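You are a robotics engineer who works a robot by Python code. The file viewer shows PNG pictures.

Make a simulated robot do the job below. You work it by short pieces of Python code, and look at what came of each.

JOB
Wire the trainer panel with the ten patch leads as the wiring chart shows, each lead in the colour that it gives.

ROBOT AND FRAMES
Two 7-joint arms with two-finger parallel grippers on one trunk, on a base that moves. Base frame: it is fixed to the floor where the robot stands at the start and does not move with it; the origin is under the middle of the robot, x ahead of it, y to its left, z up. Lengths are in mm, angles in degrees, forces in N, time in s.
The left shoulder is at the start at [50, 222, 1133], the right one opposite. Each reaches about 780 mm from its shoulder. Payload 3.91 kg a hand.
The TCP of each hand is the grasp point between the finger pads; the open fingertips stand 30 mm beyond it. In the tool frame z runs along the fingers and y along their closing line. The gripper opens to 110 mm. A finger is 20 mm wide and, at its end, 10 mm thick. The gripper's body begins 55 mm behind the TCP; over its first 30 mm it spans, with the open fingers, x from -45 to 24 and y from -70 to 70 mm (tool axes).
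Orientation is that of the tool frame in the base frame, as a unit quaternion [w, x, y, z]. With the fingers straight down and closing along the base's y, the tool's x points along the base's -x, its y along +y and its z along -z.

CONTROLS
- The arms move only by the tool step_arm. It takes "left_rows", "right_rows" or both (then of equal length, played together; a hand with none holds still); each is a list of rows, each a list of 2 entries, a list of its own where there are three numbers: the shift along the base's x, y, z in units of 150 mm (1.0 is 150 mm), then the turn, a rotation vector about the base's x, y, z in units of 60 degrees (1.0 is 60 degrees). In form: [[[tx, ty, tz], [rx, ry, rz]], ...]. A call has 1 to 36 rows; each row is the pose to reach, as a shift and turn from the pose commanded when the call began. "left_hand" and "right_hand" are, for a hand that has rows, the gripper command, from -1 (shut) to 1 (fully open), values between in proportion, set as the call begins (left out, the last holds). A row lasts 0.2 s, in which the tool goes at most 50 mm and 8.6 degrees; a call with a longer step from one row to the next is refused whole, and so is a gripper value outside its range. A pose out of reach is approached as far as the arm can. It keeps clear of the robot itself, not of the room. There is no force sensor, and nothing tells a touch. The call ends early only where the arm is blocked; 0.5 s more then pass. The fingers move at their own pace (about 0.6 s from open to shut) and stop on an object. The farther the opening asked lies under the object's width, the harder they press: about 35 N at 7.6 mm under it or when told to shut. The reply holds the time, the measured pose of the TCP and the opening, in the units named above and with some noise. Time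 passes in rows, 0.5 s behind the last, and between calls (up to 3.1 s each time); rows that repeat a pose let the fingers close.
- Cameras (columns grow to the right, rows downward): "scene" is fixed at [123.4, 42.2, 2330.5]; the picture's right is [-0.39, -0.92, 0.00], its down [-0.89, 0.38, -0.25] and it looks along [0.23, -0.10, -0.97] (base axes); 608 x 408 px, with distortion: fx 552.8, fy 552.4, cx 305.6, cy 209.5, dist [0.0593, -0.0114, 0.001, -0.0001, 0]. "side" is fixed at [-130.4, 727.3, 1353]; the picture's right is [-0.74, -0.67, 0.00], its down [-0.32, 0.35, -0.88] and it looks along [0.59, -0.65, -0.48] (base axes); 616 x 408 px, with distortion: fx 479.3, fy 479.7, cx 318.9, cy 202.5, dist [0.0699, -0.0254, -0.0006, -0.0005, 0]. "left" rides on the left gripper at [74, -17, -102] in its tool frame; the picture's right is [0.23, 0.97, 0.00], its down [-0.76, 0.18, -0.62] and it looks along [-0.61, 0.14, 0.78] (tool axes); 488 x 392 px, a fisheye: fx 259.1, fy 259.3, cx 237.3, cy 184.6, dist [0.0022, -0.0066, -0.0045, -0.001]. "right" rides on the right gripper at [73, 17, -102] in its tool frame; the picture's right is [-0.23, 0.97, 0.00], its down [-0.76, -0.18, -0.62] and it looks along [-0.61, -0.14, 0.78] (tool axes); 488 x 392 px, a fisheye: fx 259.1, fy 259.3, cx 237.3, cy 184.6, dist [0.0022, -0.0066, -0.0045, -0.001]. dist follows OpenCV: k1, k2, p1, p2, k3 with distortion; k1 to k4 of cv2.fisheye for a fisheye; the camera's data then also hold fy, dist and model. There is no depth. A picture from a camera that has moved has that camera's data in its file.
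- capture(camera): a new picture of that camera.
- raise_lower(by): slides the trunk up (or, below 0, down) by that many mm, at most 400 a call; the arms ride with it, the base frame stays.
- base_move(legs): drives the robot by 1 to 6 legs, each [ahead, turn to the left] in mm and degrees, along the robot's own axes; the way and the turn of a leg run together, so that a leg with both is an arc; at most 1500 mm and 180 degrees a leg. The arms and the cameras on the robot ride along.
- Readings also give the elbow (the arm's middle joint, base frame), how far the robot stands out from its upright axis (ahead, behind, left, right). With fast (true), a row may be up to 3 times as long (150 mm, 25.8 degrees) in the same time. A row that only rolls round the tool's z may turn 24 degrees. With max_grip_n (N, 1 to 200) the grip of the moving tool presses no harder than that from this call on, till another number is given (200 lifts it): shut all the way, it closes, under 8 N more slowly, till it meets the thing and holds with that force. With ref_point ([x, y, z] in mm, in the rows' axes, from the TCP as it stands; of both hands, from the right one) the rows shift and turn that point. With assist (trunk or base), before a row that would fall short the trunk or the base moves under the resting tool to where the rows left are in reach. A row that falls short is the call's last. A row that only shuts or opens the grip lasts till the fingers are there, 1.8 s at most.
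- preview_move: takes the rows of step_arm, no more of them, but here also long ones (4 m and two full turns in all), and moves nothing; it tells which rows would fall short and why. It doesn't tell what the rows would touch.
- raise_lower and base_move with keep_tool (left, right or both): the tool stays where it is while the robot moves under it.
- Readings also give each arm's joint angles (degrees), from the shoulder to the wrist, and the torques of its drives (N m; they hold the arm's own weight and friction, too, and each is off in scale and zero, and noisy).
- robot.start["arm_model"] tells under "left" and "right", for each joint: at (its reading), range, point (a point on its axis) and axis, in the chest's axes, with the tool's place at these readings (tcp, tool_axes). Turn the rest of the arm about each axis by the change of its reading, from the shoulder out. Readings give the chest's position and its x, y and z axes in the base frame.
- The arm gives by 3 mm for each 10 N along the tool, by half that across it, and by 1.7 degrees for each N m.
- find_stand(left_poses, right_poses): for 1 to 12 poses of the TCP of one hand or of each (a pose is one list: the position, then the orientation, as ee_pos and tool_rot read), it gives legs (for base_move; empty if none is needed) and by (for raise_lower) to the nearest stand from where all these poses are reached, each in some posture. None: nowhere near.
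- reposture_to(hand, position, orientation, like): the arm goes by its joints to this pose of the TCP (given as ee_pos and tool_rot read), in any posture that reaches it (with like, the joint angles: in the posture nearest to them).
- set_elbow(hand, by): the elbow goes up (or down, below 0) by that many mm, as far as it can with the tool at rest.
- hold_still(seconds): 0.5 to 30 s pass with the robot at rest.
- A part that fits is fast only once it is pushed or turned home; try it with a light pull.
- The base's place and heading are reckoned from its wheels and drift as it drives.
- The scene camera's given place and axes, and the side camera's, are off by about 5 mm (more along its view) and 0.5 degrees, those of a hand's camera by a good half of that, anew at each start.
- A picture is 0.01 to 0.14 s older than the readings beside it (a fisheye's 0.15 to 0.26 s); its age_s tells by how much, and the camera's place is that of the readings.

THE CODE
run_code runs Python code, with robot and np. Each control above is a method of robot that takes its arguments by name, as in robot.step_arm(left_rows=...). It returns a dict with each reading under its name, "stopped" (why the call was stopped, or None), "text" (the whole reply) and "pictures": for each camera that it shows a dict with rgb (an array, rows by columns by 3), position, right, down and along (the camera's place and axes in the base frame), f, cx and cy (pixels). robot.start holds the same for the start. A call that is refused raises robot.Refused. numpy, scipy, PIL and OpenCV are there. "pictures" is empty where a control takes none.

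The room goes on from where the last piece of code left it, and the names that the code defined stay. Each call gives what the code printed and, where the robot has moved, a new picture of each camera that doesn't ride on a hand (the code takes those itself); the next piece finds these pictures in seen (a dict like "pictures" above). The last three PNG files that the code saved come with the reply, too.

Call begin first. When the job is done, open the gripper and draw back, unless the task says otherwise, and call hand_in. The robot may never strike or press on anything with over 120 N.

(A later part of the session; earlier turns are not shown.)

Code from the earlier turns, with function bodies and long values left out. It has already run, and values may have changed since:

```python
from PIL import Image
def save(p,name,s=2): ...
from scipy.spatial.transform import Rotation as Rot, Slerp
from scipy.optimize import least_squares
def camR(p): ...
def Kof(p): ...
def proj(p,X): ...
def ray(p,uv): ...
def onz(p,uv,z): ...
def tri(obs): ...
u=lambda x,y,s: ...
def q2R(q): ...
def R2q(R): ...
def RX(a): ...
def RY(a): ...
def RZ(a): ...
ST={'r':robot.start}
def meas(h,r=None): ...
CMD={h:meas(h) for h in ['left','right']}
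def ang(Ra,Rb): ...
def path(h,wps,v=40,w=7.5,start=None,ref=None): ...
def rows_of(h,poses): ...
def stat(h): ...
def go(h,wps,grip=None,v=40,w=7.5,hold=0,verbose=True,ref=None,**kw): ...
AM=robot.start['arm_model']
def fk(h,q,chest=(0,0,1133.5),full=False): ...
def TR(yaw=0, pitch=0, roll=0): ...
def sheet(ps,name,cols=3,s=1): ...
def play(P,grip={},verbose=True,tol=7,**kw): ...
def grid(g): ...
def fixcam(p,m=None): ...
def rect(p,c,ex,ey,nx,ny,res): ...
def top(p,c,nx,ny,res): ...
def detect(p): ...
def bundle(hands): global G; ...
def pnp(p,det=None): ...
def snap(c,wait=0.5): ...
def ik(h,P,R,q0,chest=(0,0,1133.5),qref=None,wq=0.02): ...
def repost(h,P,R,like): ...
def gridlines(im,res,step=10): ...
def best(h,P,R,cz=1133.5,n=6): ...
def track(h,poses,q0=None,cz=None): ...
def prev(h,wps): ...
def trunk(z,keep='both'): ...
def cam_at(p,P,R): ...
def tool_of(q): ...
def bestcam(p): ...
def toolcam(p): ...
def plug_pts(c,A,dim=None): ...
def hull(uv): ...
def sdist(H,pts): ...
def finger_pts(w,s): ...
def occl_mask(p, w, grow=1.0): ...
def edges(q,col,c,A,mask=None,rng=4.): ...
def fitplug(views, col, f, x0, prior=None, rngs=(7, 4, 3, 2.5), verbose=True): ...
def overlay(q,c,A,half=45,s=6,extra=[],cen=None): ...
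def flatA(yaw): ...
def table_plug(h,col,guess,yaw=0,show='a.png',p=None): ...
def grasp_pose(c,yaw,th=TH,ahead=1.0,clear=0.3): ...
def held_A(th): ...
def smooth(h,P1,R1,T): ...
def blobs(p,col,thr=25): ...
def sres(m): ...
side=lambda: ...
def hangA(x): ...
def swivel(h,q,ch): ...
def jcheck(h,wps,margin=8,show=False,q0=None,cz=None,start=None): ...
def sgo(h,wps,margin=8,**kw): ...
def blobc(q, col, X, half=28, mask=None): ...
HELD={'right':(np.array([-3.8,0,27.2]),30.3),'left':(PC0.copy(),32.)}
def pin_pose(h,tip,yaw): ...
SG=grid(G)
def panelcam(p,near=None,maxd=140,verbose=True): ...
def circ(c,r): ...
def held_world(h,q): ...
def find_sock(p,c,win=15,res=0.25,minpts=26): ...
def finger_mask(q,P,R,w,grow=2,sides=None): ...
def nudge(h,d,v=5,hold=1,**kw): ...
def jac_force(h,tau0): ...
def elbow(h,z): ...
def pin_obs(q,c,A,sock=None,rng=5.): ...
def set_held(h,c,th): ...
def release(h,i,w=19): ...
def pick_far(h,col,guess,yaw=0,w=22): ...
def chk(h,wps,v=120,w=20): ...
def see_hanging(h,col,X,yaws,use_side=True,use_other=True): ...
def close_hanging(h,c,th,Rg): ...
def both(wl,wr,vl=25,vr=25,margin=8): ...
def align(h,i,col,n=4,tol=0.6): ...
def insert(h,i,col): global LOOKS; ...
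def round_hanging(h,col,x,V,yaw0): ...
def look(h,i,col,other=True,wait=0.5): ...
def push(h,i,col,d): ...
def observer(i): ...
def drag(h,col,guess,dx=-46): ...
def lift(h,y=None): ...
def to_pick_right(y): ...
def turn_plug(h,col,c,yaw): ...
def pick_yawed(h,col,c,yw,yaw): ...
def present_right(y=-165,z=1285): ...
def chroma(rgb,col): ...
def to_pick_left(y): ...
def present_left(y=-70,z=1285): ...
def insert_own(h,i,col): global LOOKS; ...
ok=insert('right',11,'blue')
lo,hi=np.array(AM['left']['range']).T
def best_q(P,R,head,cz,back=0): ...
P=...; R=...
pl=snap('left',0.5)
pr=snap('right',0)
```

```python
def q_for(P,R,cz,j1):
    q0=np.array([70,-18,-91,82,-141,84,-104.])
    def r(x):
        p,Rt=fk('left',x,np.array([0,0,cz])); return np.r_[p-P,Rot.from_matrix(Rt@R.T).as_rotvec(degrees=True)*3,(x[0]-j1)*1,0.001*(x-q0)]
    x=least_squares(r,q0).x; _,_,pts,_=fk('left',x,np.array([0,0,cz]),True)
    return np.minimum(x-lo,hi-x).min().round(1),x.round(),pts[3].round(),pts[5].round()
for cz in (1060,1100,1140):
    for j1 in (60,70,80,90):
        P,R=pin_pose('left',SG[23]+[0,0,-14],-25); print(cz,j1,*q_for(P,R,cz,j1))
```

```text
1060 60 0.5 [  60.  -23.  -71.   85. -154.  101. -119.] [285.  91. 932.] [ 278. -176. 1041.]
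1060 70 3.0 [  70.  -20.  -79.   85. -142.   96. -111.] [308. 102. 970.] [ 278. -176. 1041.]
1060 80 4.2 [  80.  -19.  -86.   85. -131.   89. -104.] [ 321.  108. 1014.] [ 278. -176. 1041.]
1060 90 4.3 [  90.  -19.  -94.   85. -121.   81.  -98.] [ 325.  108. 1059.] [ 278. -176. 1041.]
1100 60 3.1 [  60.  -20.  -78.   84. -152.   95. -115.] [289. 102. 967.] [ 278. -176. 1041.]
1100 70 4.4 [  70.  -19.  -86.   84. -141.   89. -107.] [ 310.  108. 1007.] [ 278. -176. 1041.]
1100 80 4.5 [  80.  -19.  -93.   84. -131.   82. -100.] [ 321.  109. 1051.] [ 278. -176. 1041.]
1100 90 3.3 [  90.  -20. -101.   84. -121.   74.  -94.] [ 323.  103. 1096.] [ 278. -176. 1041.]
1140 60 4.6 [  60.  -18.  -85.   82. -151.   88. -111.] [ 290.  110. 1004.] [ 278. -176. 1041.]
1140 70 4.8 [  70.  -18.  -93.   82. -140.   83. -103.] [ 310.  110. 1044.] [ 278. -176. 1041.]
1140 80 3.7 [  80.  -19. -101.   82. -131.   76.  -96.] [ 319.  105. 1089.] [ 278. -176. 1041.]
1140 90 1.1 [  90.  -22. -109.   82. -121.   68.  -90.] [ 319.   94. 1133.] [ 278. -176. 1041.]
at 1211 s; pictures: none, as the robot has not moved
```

```python
print(jcheck('right',[(CMD['right'][0]+[0,0,1],CMD['right'][1])],cz=1140))
elbow('left',1230)
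trunk(1140)
elbow('left',1130)
P,R=pin_pose('left',SG[23]+[0,0,5],-25)
wps=[(P+[-12,20,95],R),(P+[-10,0,60],R,15)]
print(P,jcheck('left',wps,3,show=True))
```

```text
(True, array([ 109.05,   77.32, -115.62,   95.87,  -62.24,   75.2 ,  104.66]))
left p [ 368.3 -136.  1008.5] err [ 0.3 -1.   0.5] aerr 0.30 w 10.9 q [  92   -6 -101  100 -118   77  -91] elb [ 345  173 1232]
trunk [0.1, -1.1, 1145.4] None
left p [ 368.6 -136.2 1008.7] err [ 0.6 -1.2  0.7] aerr 0.30 w 10.9 q [  99   -4  -91  100 -108   84  -95] elb [ 338  177 1193]
right p [ 413.  -363.8  953.4] err [ 1.49 -2.08  3.34] aerr 0.24 w 104.9 q [ 110   77 -118   96  -62   74  104] elb [ 130 -511 1166]
left p [ 368.6 -136.2 1008.6] err [ 0.   0.  -0.1] aerr 0.00 w 10.9 q [  89   -5  -82  100 -116   94 -100] elb [ 345  174 1134]
   left [ 363. -168. 1001.] [  89.  -10.  -84.   97. -120.   92.  -99.] e 0.0 
   left [ 357. -199.  994.] [  88.  -15.  -86.   92. -123.   90.  -99.] e 0.0 
   left [ 357. -206.  982.] [  87.  -16.  -87.   90. -124.   88.  -99.] e 0.0 
   left [ 358. -212.  971.] [  86.  -18.  -89.   88. -125.   87.  -99.] e 0.0 
   left [ 359. -219.  959.] [  85.  -19.  -90.   87. -126.   86.  -99.] e 0.0 
[ 368.78 -219.    898.96] (True, array([  85.16,  -18.87,  -90.21,   86.51, -126.25,   85.81,  -98.77]))
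at 1215 s; pictures: scene, side
```

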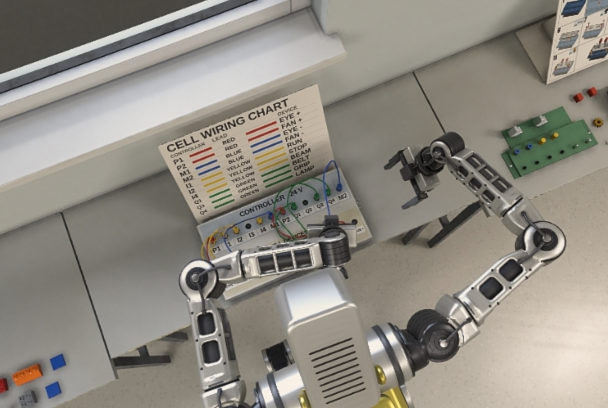

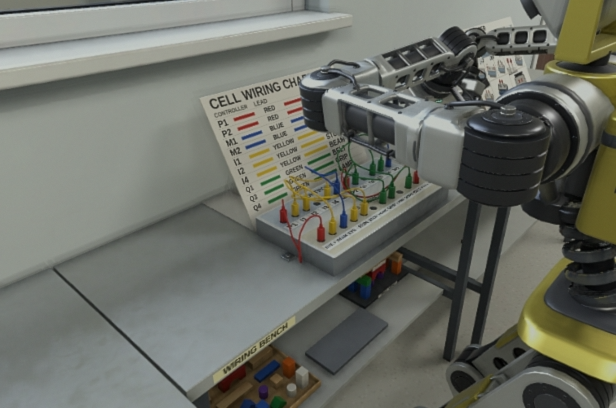

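```python
sgo('left',wps,v=20,margin=3)
elbow('left',1095)
pl=snap('left',0.5); pr=snap('right',0)
sheet([pl['rgb'],pr['rgb']],'a.png',2,1.6)
print(jcheck('left',[(P+[0,0,20],R),(P+[0,0,-25],R)],3,show=True), chk('left',[(P+[0,0,20],R),(P+[0,0,-25],R)]))
```

```text
left p [ 357.8 -219.8  957.5] err [-0.98 -0.8  -1.46] aerr 0.41 w 10.9 q [  86  -19  -91   86 -125   85  -99] elb [ 325  104 1121]
left p [ 359.2 -220.3  958.3] err [ 0.42 -1.3  -0.66] aerr 0.41 w 10.9 q [  80  -19  -87   86 -130   89 -102] elb [ 322  105 1094]
   left [ 369. -219.  919.] [  77.  -18.  -91.   84. -134.   84. -102.] e 0.0 
   left [ 369. -219.  874.] [  73.  -18.  -96.   81. -137.   80. -101.] e 0.0 
(True, array([  72.81,  -18.45,  -96.06,   81.1 , -137.48,   80.04, -100.54])) True
at 1218 s; pictures: scene, side, a.png
```

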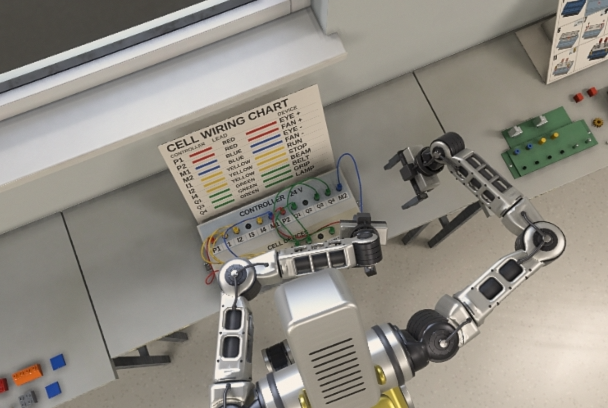

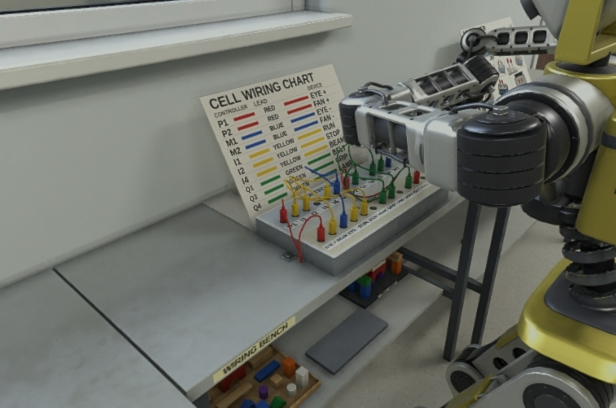

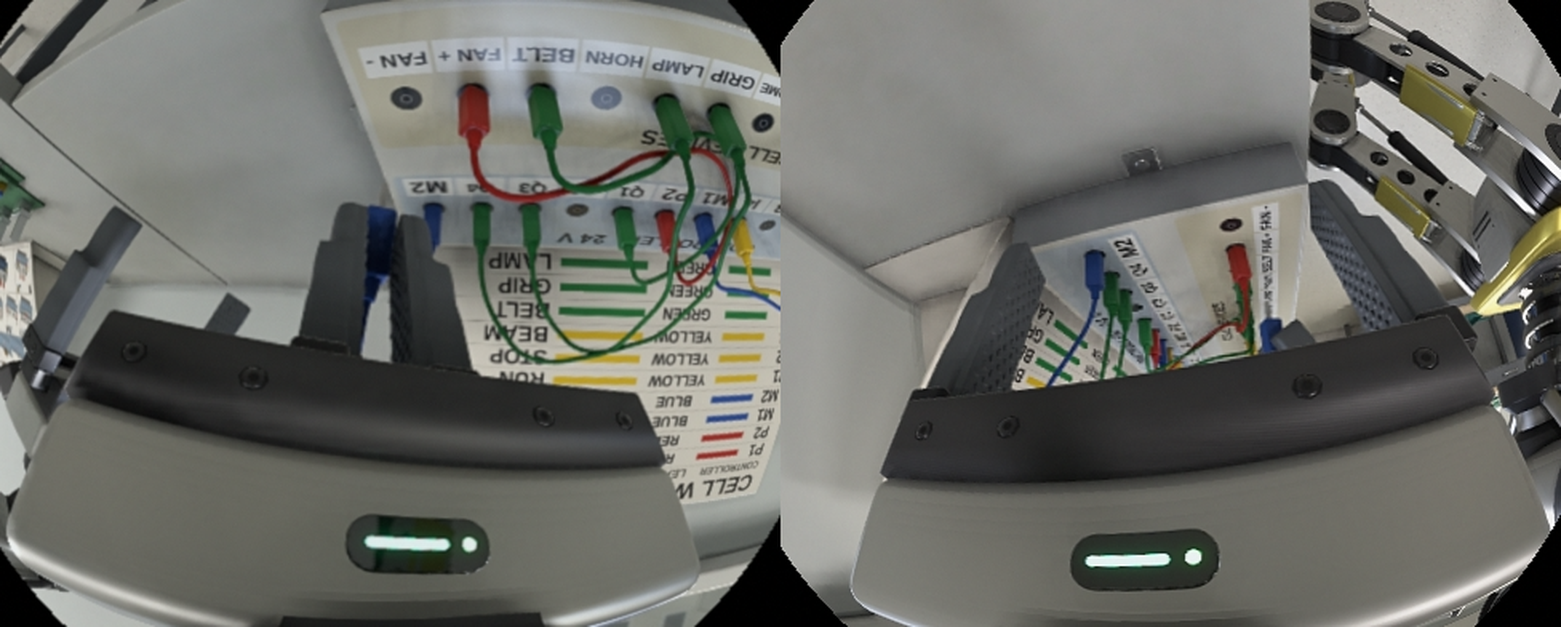

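```python
sgo('left',[(P+[0,0,25],R,12),(P,R,8)],margin=3)
sgo('right',[(SG[23]+[18,-108,85],TR(88,22,0))],v=15)
LOOKS=[]; look('left',23,'blue')
pl=snap('left',0); pr=snap('right',0)
sheet([pl['rgb'],pr['rgb']],'b.png',2,1.6)
```

```text
left p [ 369.1 -217.6  897.9] err [ 0.32  1.4  -1.06] aerr 0.41 w 10.9 q [  75  -18  -93   83 -136   82 -102] elb [ 318  110 1067]
right p [ 404.2 -333.5  928.9] err [-0.31  1.22 -1.16] aerr 0.21 w 104.9 q [ 108   76 -117  103  -67   70  112] elb [ 136 -506 1159]
tip [-1.16 -0.22  5.18] x [ 1.24  0.02 -1.47] s [2, 1] pin [36, 37] rms 0.17
at 1222 s; pictures: scene, side, a.png, b.png
```

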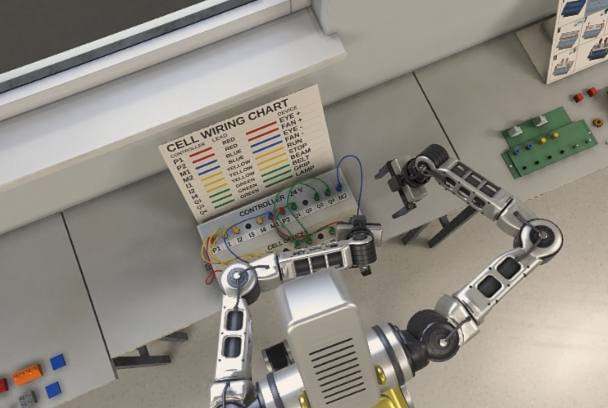

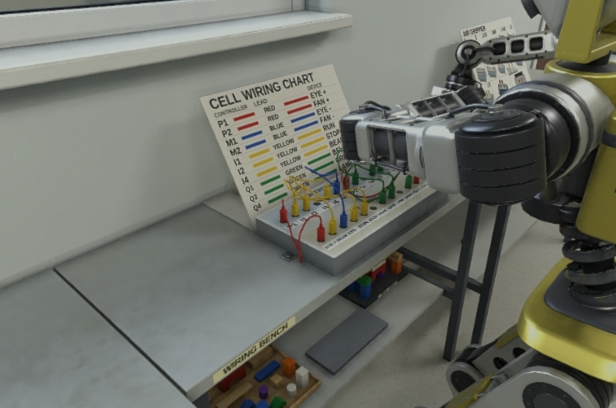

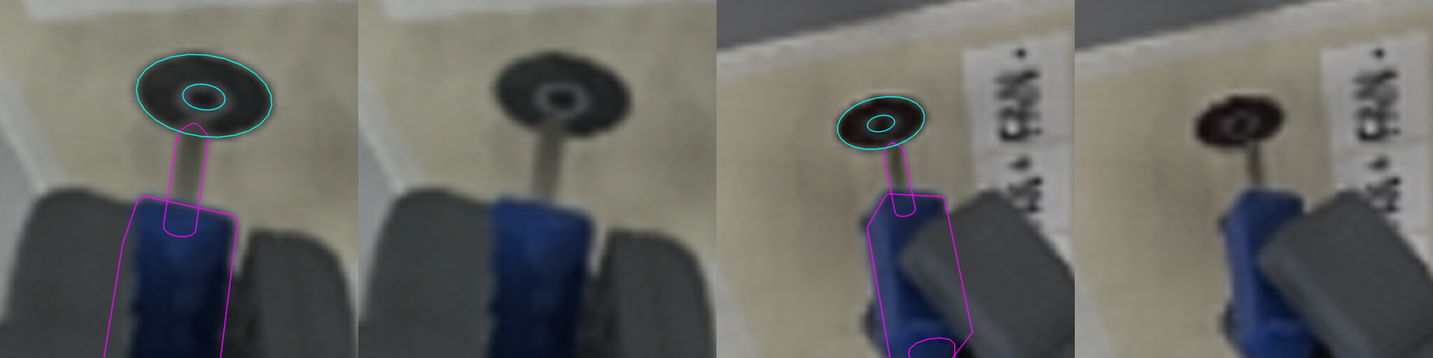

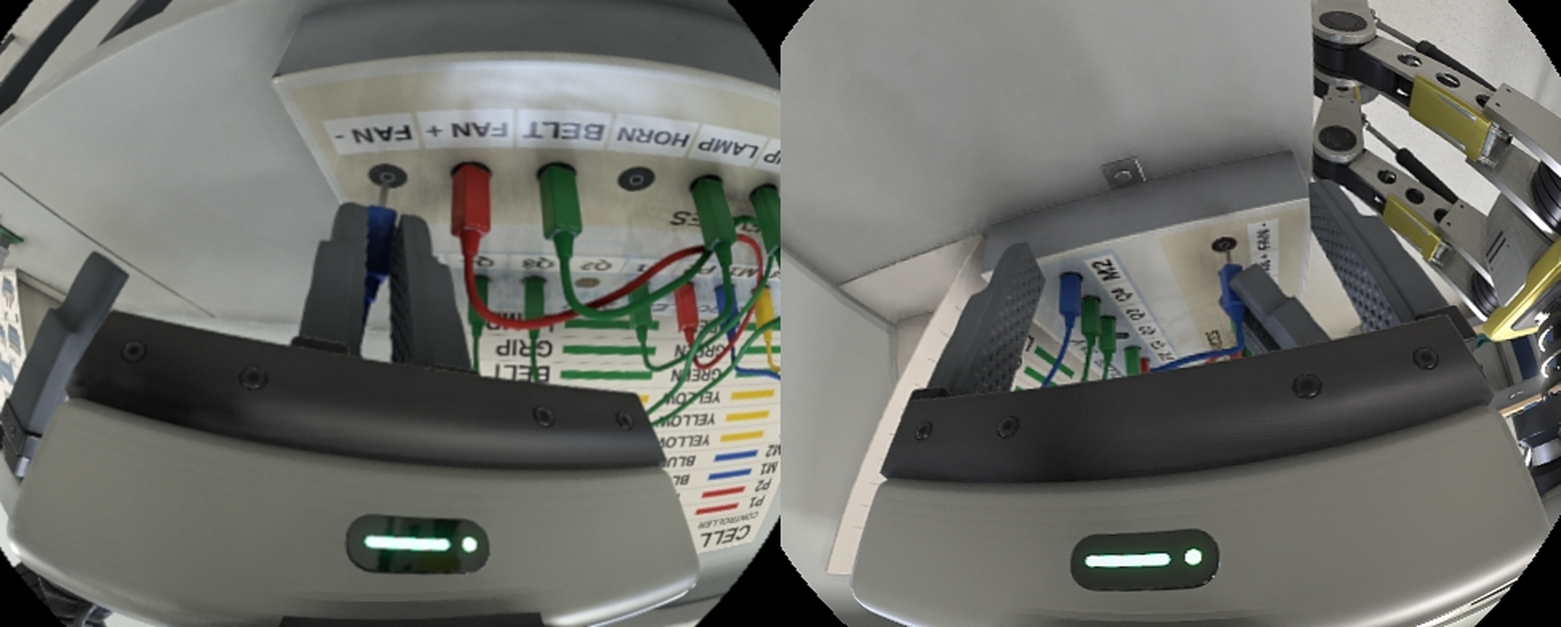

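```python
ok=insert('left',23,'blue'); print(ok); stat('left')
```

```text
tip [-1.07 -0.17  5.09] x [-0.02  0.03  0.08] s [2, 1] pin [33, 36] rms 0.14
tip [-1.13 -0.22  3.72] x [-0.04 -0.03  0.  ] s [2, 1] pin [39, 38] rms 0.15
tip [-0.2  -0.7   3.68] x [-0.05  0.01  0.12] s [2, 1] pin [38, 33] rms 0.16
tip [0.23 0.32 2.58] x [ 0.03  0.02 -0.01] s [2, 1] pin [36, 40] rms 0.16
tip [ 0.25 -0.29 -3.56] x [-0.05 -0.14 -0.02] s [2] pin [None] rms 0.15
tip [ -0.23  -0.3  -12.67] x [0.06 0.01 0.01] s [1] pin [None] rms 0.17
tip [ -0.27  -0.52 -12.7 ] x [ 0.01 -0.11  0.01] s [1] pin [None] rms 0.17
tip [  0.04  -0.15 -12.77] x [ 0.06 -0.1   0.03] s [1] pin [None] rms 0.12
cmd/lag/F -6/0.8/3N -11/1.9/4N -15/1.9/7N -18/4.0/9N -20/5.8/12N -22/7.2/15N -24/8.4/19N -14/0.2/1N -12/-1.4/-7N -18/4.4/6N -14/0.8/-1N
NOT SEATED
False
left p [ 370.1 -217.9  881. ] err [-0.27  0.48  0.71] aerr 0.60 w 10.9 q [  73  -18  -95   82 -137   80 -101] elb [ 313  112 1056]
at 1235 s; pictures: scene, side, a.png
```

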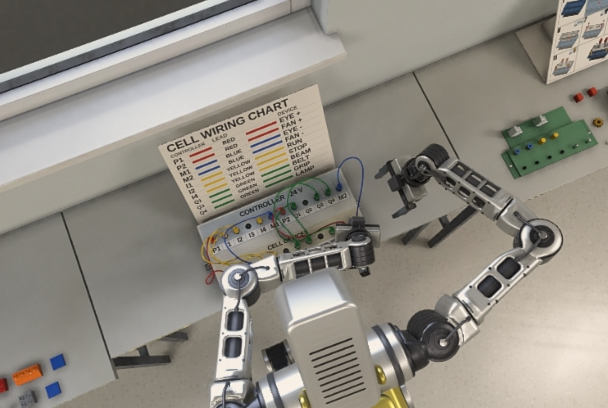

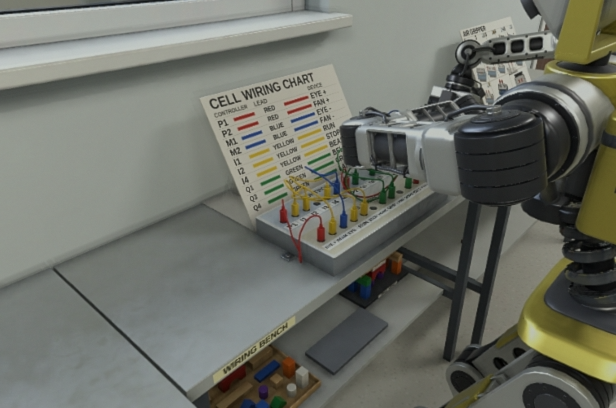

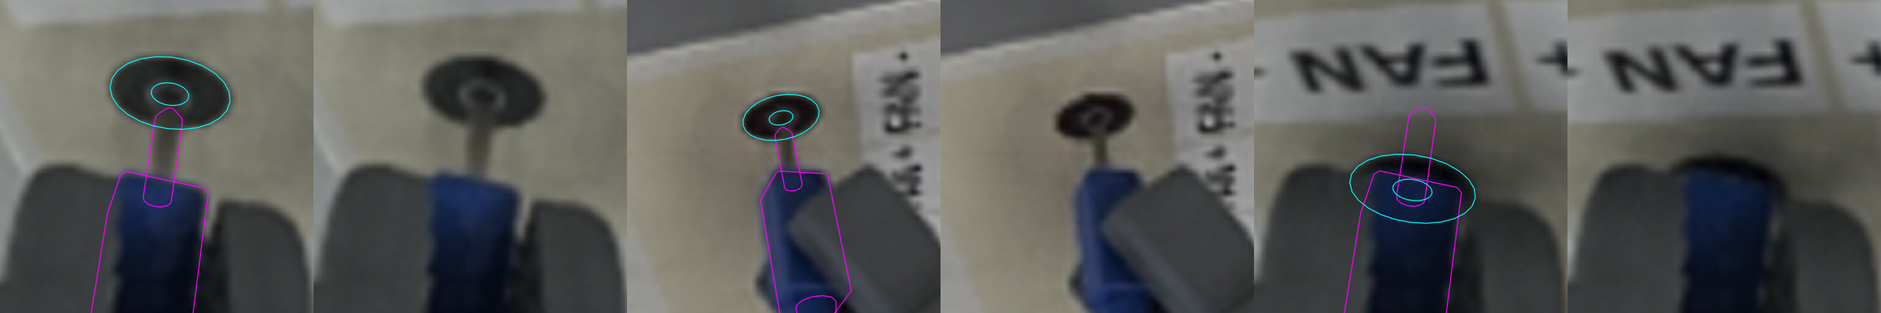

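```python
LOOKS=[]; H0=HELD['left']; d,A,V=look('left',23,'blue'); print(HELD['left'],H0)
pl=snap('left',0); pr=snap('right',0)
def crop(p,X,r=60,s=7):
    uv=proj(bestcam(p),X)[0].round().astype(int); return np.array(Image.fromarray(p['rgb']).crop((uv[0]-r,uv[1]-r,uv[0]+r,uv[1]+r)).resize((2*r*s,2*r*s),Image.BICUBIC))
sheet([crop(pl,SG[23]+[0,15,20]),crop(pr,SG[23]+[0,0,15])],'b.png',2)
```

```text
tip [ -0.7   -0.24 -12.29] x [ 0.26 -0.18 -0.34] s [1, 0] pin [None, None] rms 0.15
(array([-3.64,  0.37, 26.78]), 32.0) (array([-3.9 ,  0.55, 27.12]), 32.0)
at 1236 s; pictures: scene, side, a.png, b.png
```

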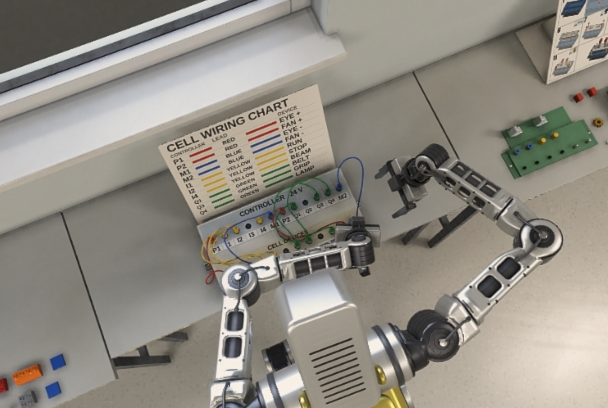

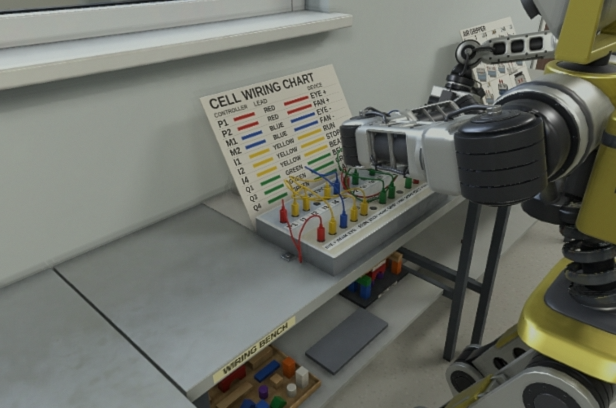

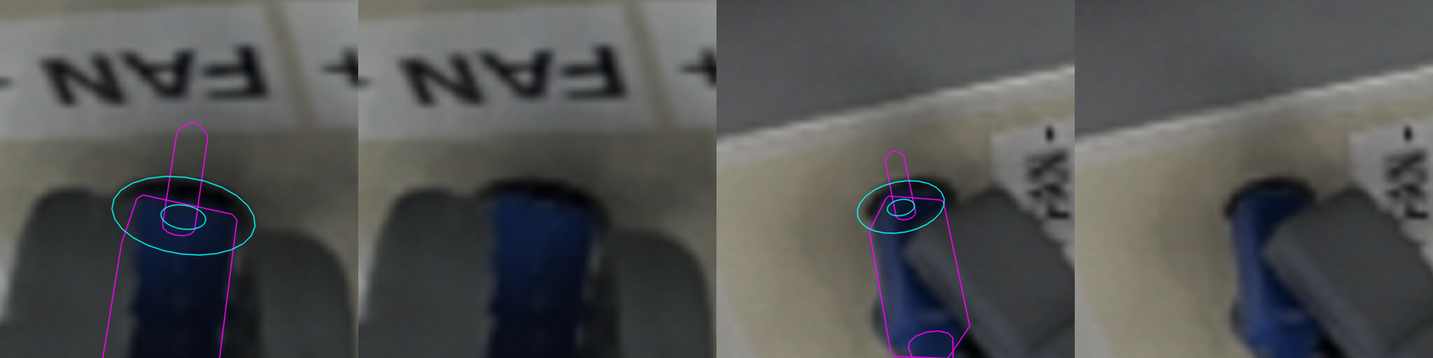

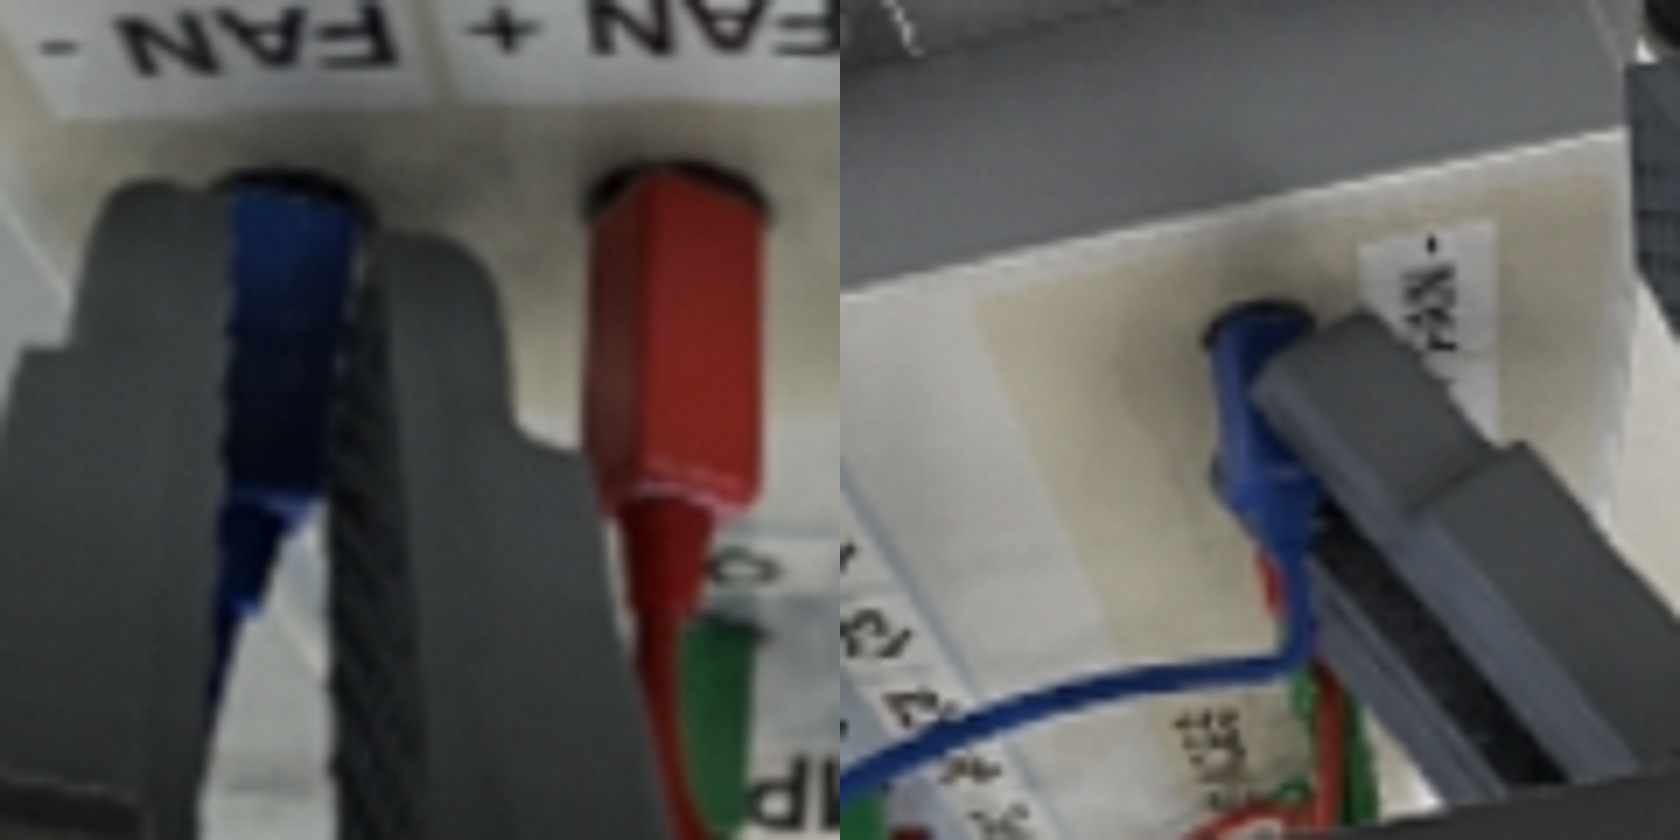

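```python
release('left',23,16)
P0,R0=CMD['left']
sgo('left',[(P0+[-5,10,15],R0)],grip=40,v=12,margin=3)
pl=snap('left',0.5); pr=snap('right',0)
sheet([pl['rgb'],pr['rgb']],'a.png',2,1.6)
```

```text
left p [ 341.2 -206.5  927.5] err [-1.98 -0.8   2.21] aerr 0.42 w 15.8 q [  76  -17  -90   91 -134   89  -98] elb [ 322  118 1075]
left p [ 336.6 -196.1  941. ] err [-1.58 -0.4   0.71] aerr 0.47 w 39.8 q [  78  -15  -89   95 -133   92  -98] elb [ 325  123 1082]
at 1239 s; pictures: scene, side, a.png
```

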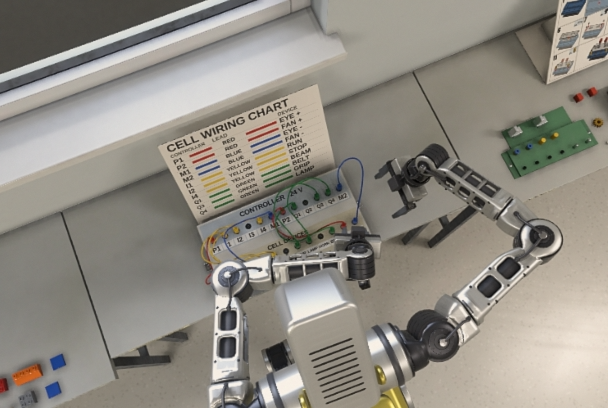

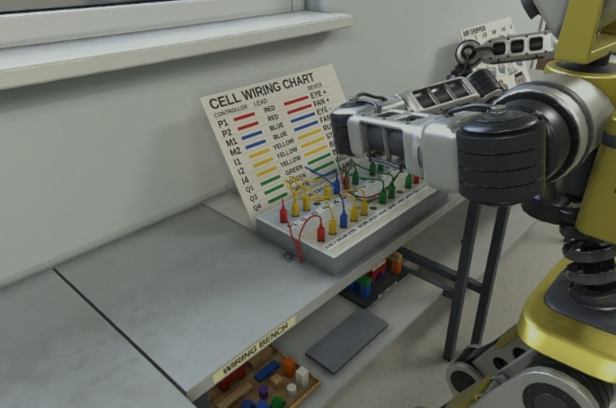

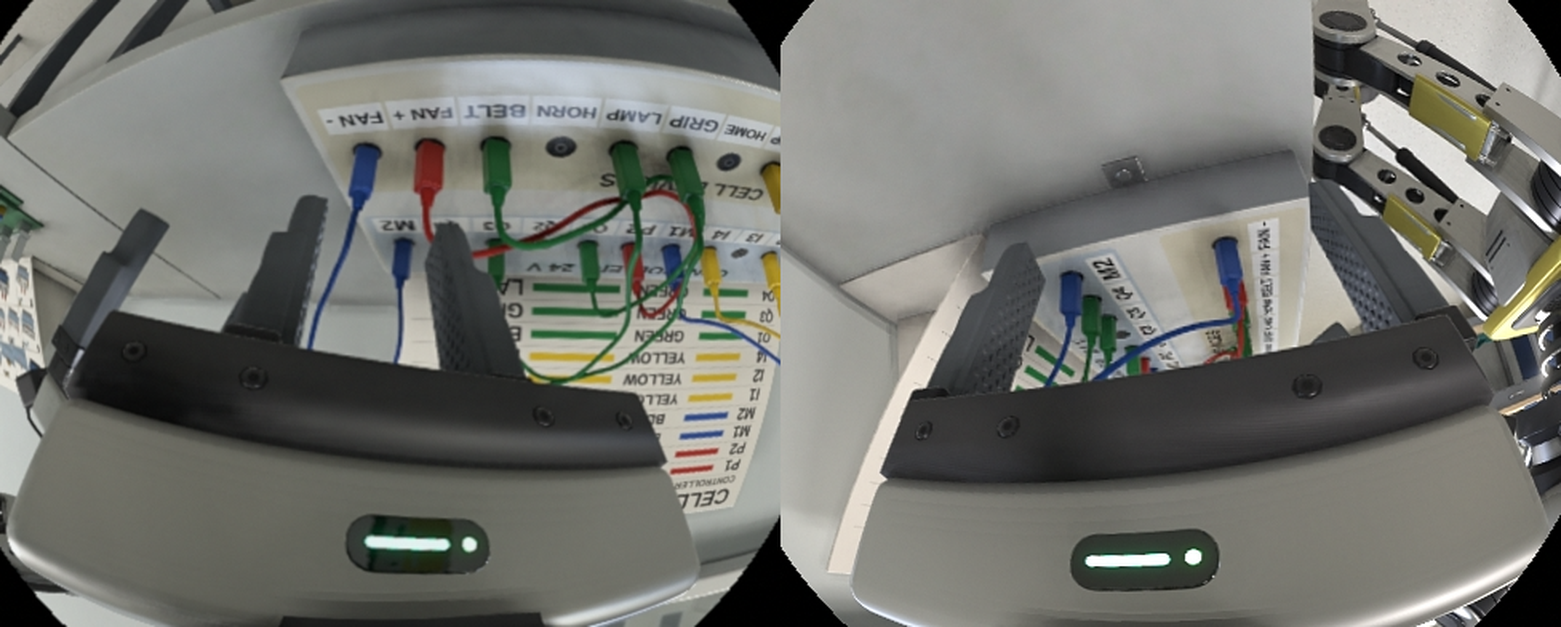

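```python
COL={0:'red',1:'yellow',2:'yellow',4:'yellow',5:'blue',6:'red',7:'green',9:'green',10:'green',11:'blue',12:'red',13:'yellow',14:'blue',15:'yellow',16:'yellow',18:'green',19:'green',21:'green',22:'red',23:'blue'}
NAME='P1 I1 I2 I3 I4 M1 P2 Q1 Q2 Q3 Q4 M2 EYE+ BEAM EYE- RUN STOP HOME GRIP LAMP HORN BELT FAN+ FAN-'.split()
def heights(p,idx,w,fn='a.png',cols=5):
    q,n=panelcam(p); m=occl_mask(p,w); ims=[]; out={}
    for i in idx:
        f=lambda x:(SG[i]+[x[2],x[3],13.5+x[0]],hangA([0,0,x[1]]))
        try:
            res=[fitplug([(q,m)],COL[i],f,[0,y0,0,0],prior=[.01,.001,4,4],rngs=(4,3,2.5),verbose=False) for y0 in (0,30,60)]
        except Exception as e:
            print(NAME[i],'fail',e); continue
        x,n,rms=min(res,key=lambda t:t[2]); out[i]=x[0]
        print('%-5s gap %.2f yaw %.0f dxy %.1f %.1f n %d rms %.2f'%(NAME[i],x[0],(x[1]+45)%90-45,x[2],x[3],n,rms))
        ims.append(overlay(q,*f(x),32,6,[circ(SG[i],8)]))
    sheet(ims,fn,cols,0.9); return out
heights(pl,[23,22,21,19,18],40)
```

```text
left sockets [3, 17, 20] shift [ 0.61 -0.69  0.29  0.03 -0.14  0.  ] rms 0.09
FAN-  gap 0.66 yaw -28 dxy -0.1 -0.2 n 73 rms 0.30
FAN+  gap 0.44 yaw -35 dxy -0.0 0.0 n 73 rms 0.24
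BELT  gap 0.31 yaw -16 dxy 0.0 -0.0 n 77 rms 0.27
LAMP  gap 0.50 yaw -5 dxy -0.0 0.0 n 72 rms 0.26
GRIP  gap 0.51 yaw 2 dxy -0.0 0.0 n 71 rms 0.30
at 1239 s; pictures: a.png
```

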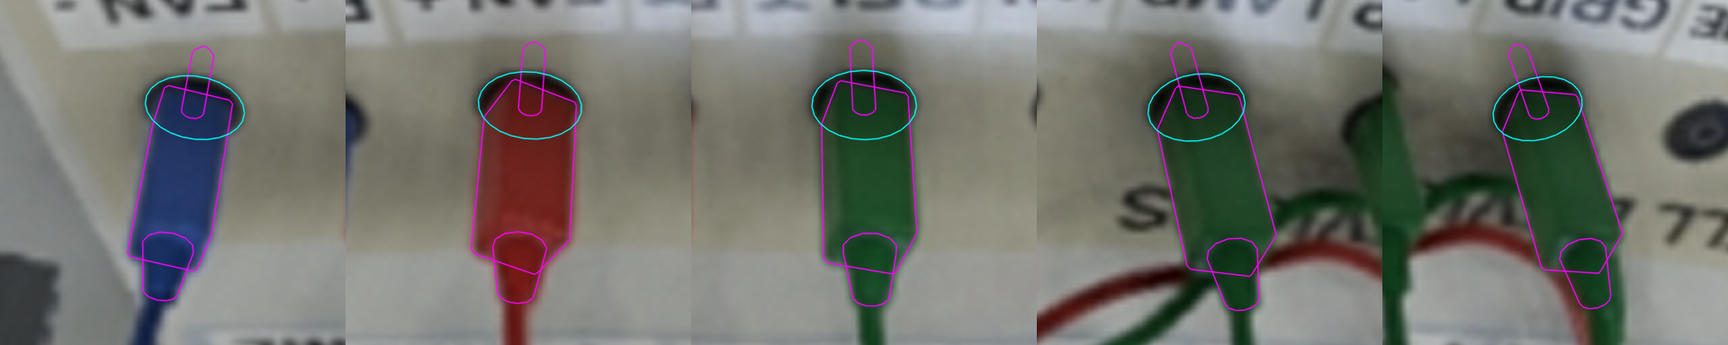

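```python
heights(pr,[23,11],105,'c.png',2)
PV=[]
sgo('left',[([325,-150,965],TR(-10,34,0))],grip=100,v=15,margin=3); elbow('left',1130)
PV.append(snap('left',0.6))
for y in (-50,50,130):
    sgo('left',[([325,y,965],TR(0,34,0))],v=20); PV.append(snap('left',0.6))
sheet([p['rgb'] for p in PV],'a.png',2,1.7)
```

```text
no sockets seen
FAN-  gap -0.21 yaw -21 dxy -1.6 -0.0 n 49 rms 0.92
M2    gap 0.15 yaw 40 dxy -1.3 0.0 n 58 rms 0.75
left p [ 324.6 -149.9  966. ] err [-0.4  0.1  1. ] aerr 0.50 w 100.7 q [  87  -14  -91  104 -126  100  -76] elb [ 336  133 1122]
   left [325. -50. 965.] [  86.    1.  -91.  122. -125.  107.  -65.] e 0.0 BAD
Traceback (most recent call last):
  File "code128", line 6, in <module>
    sgo('left',[([325,y,965],TR(0,34,0))],v=20); PV.append(snap('left',0.6))
    ~~~^^^^^^^^^^^^^^^^^^^^^^^^^^^^^^^^^^^^^^^^
  File "code26", line 19, in sgo
    if not jcheck(h,wps,margin)[0] or not chk(h,wps): raise RuntimeError('preview')
                                                      ^^^^^^^^^^^^^^^^^^^^^^^^^^^^^
RuntimeError: preview
at 1241 s; pictures: scene, side, c.png
```

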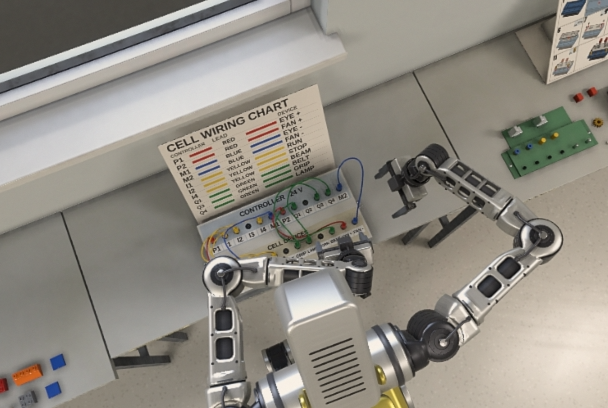

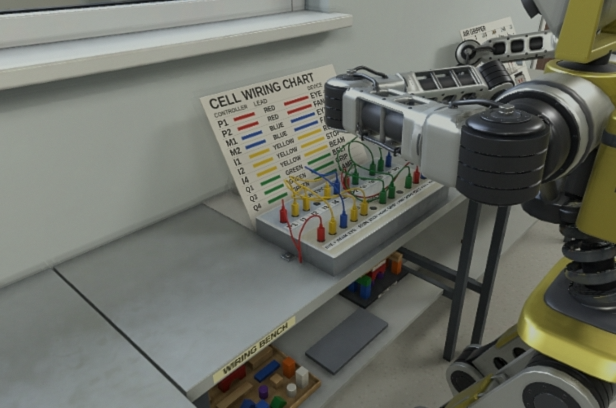

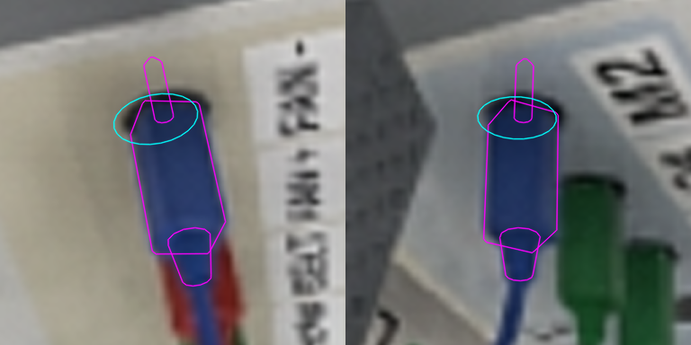

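```python
sgo('left',[([330,-100,975],TR(-8,30,0))],v=15)
trunk(1228); elbow('left',1240)
for y in (-60,40,120):
    sgo('left',[([330,y,970],TR(0,31,0))],v=20); PV.append(snap('left',0.6))
sheet([p['rgb'] for p in PV],'a.png',2,1.7)
```

```text
left p [ 329.2 -101.5  975.2] err [-0.8 -1.5  0.2] aerr 0.52 w 100.7 q [  89   -4  -90  112 -119   99  -75] elb [ 342  181 1140]
trunk [0.0, -0.6, 1222.9] None
left p [ 329.4 -101.6  975.1] err [-0.6 -1.6  0.1] aerr 0.47 w 100.7 q [  82   -4 -101  110 -129   92  -72] elb [ 342  180 1178]
right p [ 404.7 -332.7  928.5] err [ 0.19  2.02 -1.56] aerr 0.21 w 104.9 q [  97   72 -121   98  -68   57  106] elb [ 157 -497 1227]
left p [ 329.4 -101.5  975.5] err [0.  0.1 0.4] aerr 0.11 w 100.7 q [  95   -8 -109  110 -120   82  -64] elb [ 341  163 1237]
left p [330.7 -59.4 970.4] err [0.7 0.6 0.4] aerr 0.33 w 100.7 q [  95   -4 -111  116 -122   86  -55] elb [ 345  184 1237]
left p [330.7  40.8 970.6] err [0.7 0.8 0.6] aerr 0.50 w 100.7 q [  98   15 -117  133 -129   83  -54] elb [ 340  284 1255]
   left [330.  80. 970.] [ 100.   23. -121.  138. -133.   81.  -55.] e 0.0 BAD
   left [330. 120. 970.] [ 102.   32. -126.  143. -137.   78.  -59.] e 0.0 BAD
Traceback (most recent call last):
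  File "code129", line 4, in <module>
    sgo('left',[([330,y,970],TR(0,31,0))],v=20); PV.append(snap('left',0.6))
    ~~~^^^^^^^^^^^^^^^^^^^^^^^^^^^^^^^^^^^^^^^^
  File "code26", line 19, in sgo
    if not jcheck(h,wps,margin)[0] or not chk(h,wps): raise RuntimeError('preview')
                                                      ^^^^^^^^^^^^^^^^^^^^^^^^^^^^^
RuntimeError: preview
at 1249 s; pictures: scene, side
```

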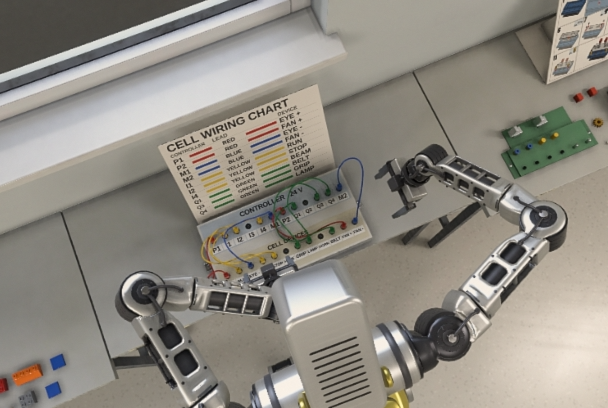

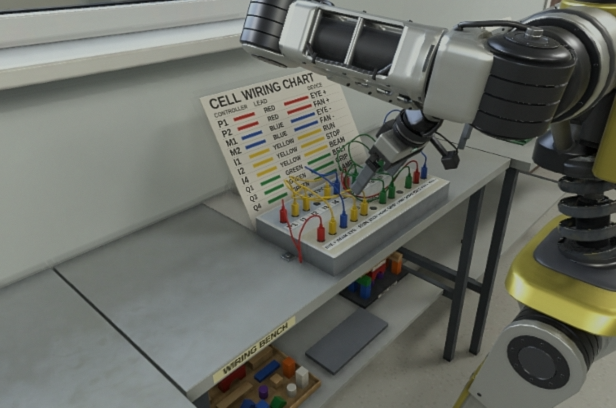

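```python
sgo('left',[([335,70,965],TR(22,27,0))],v=15,margin=5); PV.append(snap('left',0.6))
sheet([p['rgb'] for p in PV],'a.png',2,1.7)
heights(PV[0],[23,22,21,19,18,11,10,9,7,6],100,'b.png',5)
heights(PV[-1],[16,15,14,13,12,5,4,2,1,0],100,'c.png',5)
```

```text
left p [336.   71.1 965.7] err [1.  1.1 0.7] aerr 0.21 w 100.7 q [  96   18 -114  129 -119   89  -42] elb [ 340  293 1241]
left sockets [3, 8, 17, 20] shift [ 0.7  -0.96  0.3   0.14 -0.13  0.  ] rms 0.11
FAN-  gap 0.81 yaw -18 dxy 0.0 0.0 n 63 rms 0.27
FAN+  gap 0.52 yaw -33 dxy 0.0 0.2 n 64 rms 0.23
BELT  gap 0.28 yaw 6 dxy -0.0 0.3 n 65 rms 0.49
LAMP  gap 0.54 yaw -2 dxy -0.0 0.1 n 62 rms 0.35
GRIP  gap 0.57 yaw -0 dxy -0.0 0.0 n 57 rms 0.28
M2    gap 1.48 yaw -4 dxy -0.0 -0.4 n 41 rms 0.29
Q4    gap 9.63 yaw -8 dxy -0.0 -0.2 n 38 rms 0.46
Q3    gap 4.96 yaw -0 dxy -0.0 -0.2 n 44 rms 0.38
Q1    gap 0.77 yaw 4 dxy 0.0 -0.2 n 44 rms 0.23
P2    gap 0.28 yaw 2 dxy -0.0 0.0 n 23 rms 0.30
left sockets [17] shift [-0.22 -1.03 -0.01 -0.07  0.02 -0.04] rms 0.04
STOP  gap 0.07 yaw -4 dxy -0.0 -0.1 n 66 rms 0.33
RUN   gap 0.11 yaw 2 dxy -0.0 0.1 n 65 rms 0.19
EYE-  gap -0.44 yaw 4 dxy -0.0 0.0 n 58 rms 0.29
BEAM  gap -0.41 yaw 0 dxy 0.0 -0.1 n 60 rms 0.14
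EYE+  gap -0.47 yaw -1 dxy 0.1 -0.1 n 59 rms 0.17
M1    gap -2.04 yaw 9 dxy -0.0 -0.4 n 30 rms 0.33
I4    gap 0.04 yaw 7 dxy -0.0 -0.0 n 26 rms 0.18
I2    gap -0.17 yaw 1 dxy 0.0 -0.1 n 38 rms 0.22
I1    gap -0.66 yaw -0 dxy 0.0 -0.1 n 37 rms 0.27
P1    gap -1.40 yaw 43 dxy -0.1 0.4 n 33 rms 0.68
at 1251 s; pictures: scene, side, a.png, b.png, c.png
```

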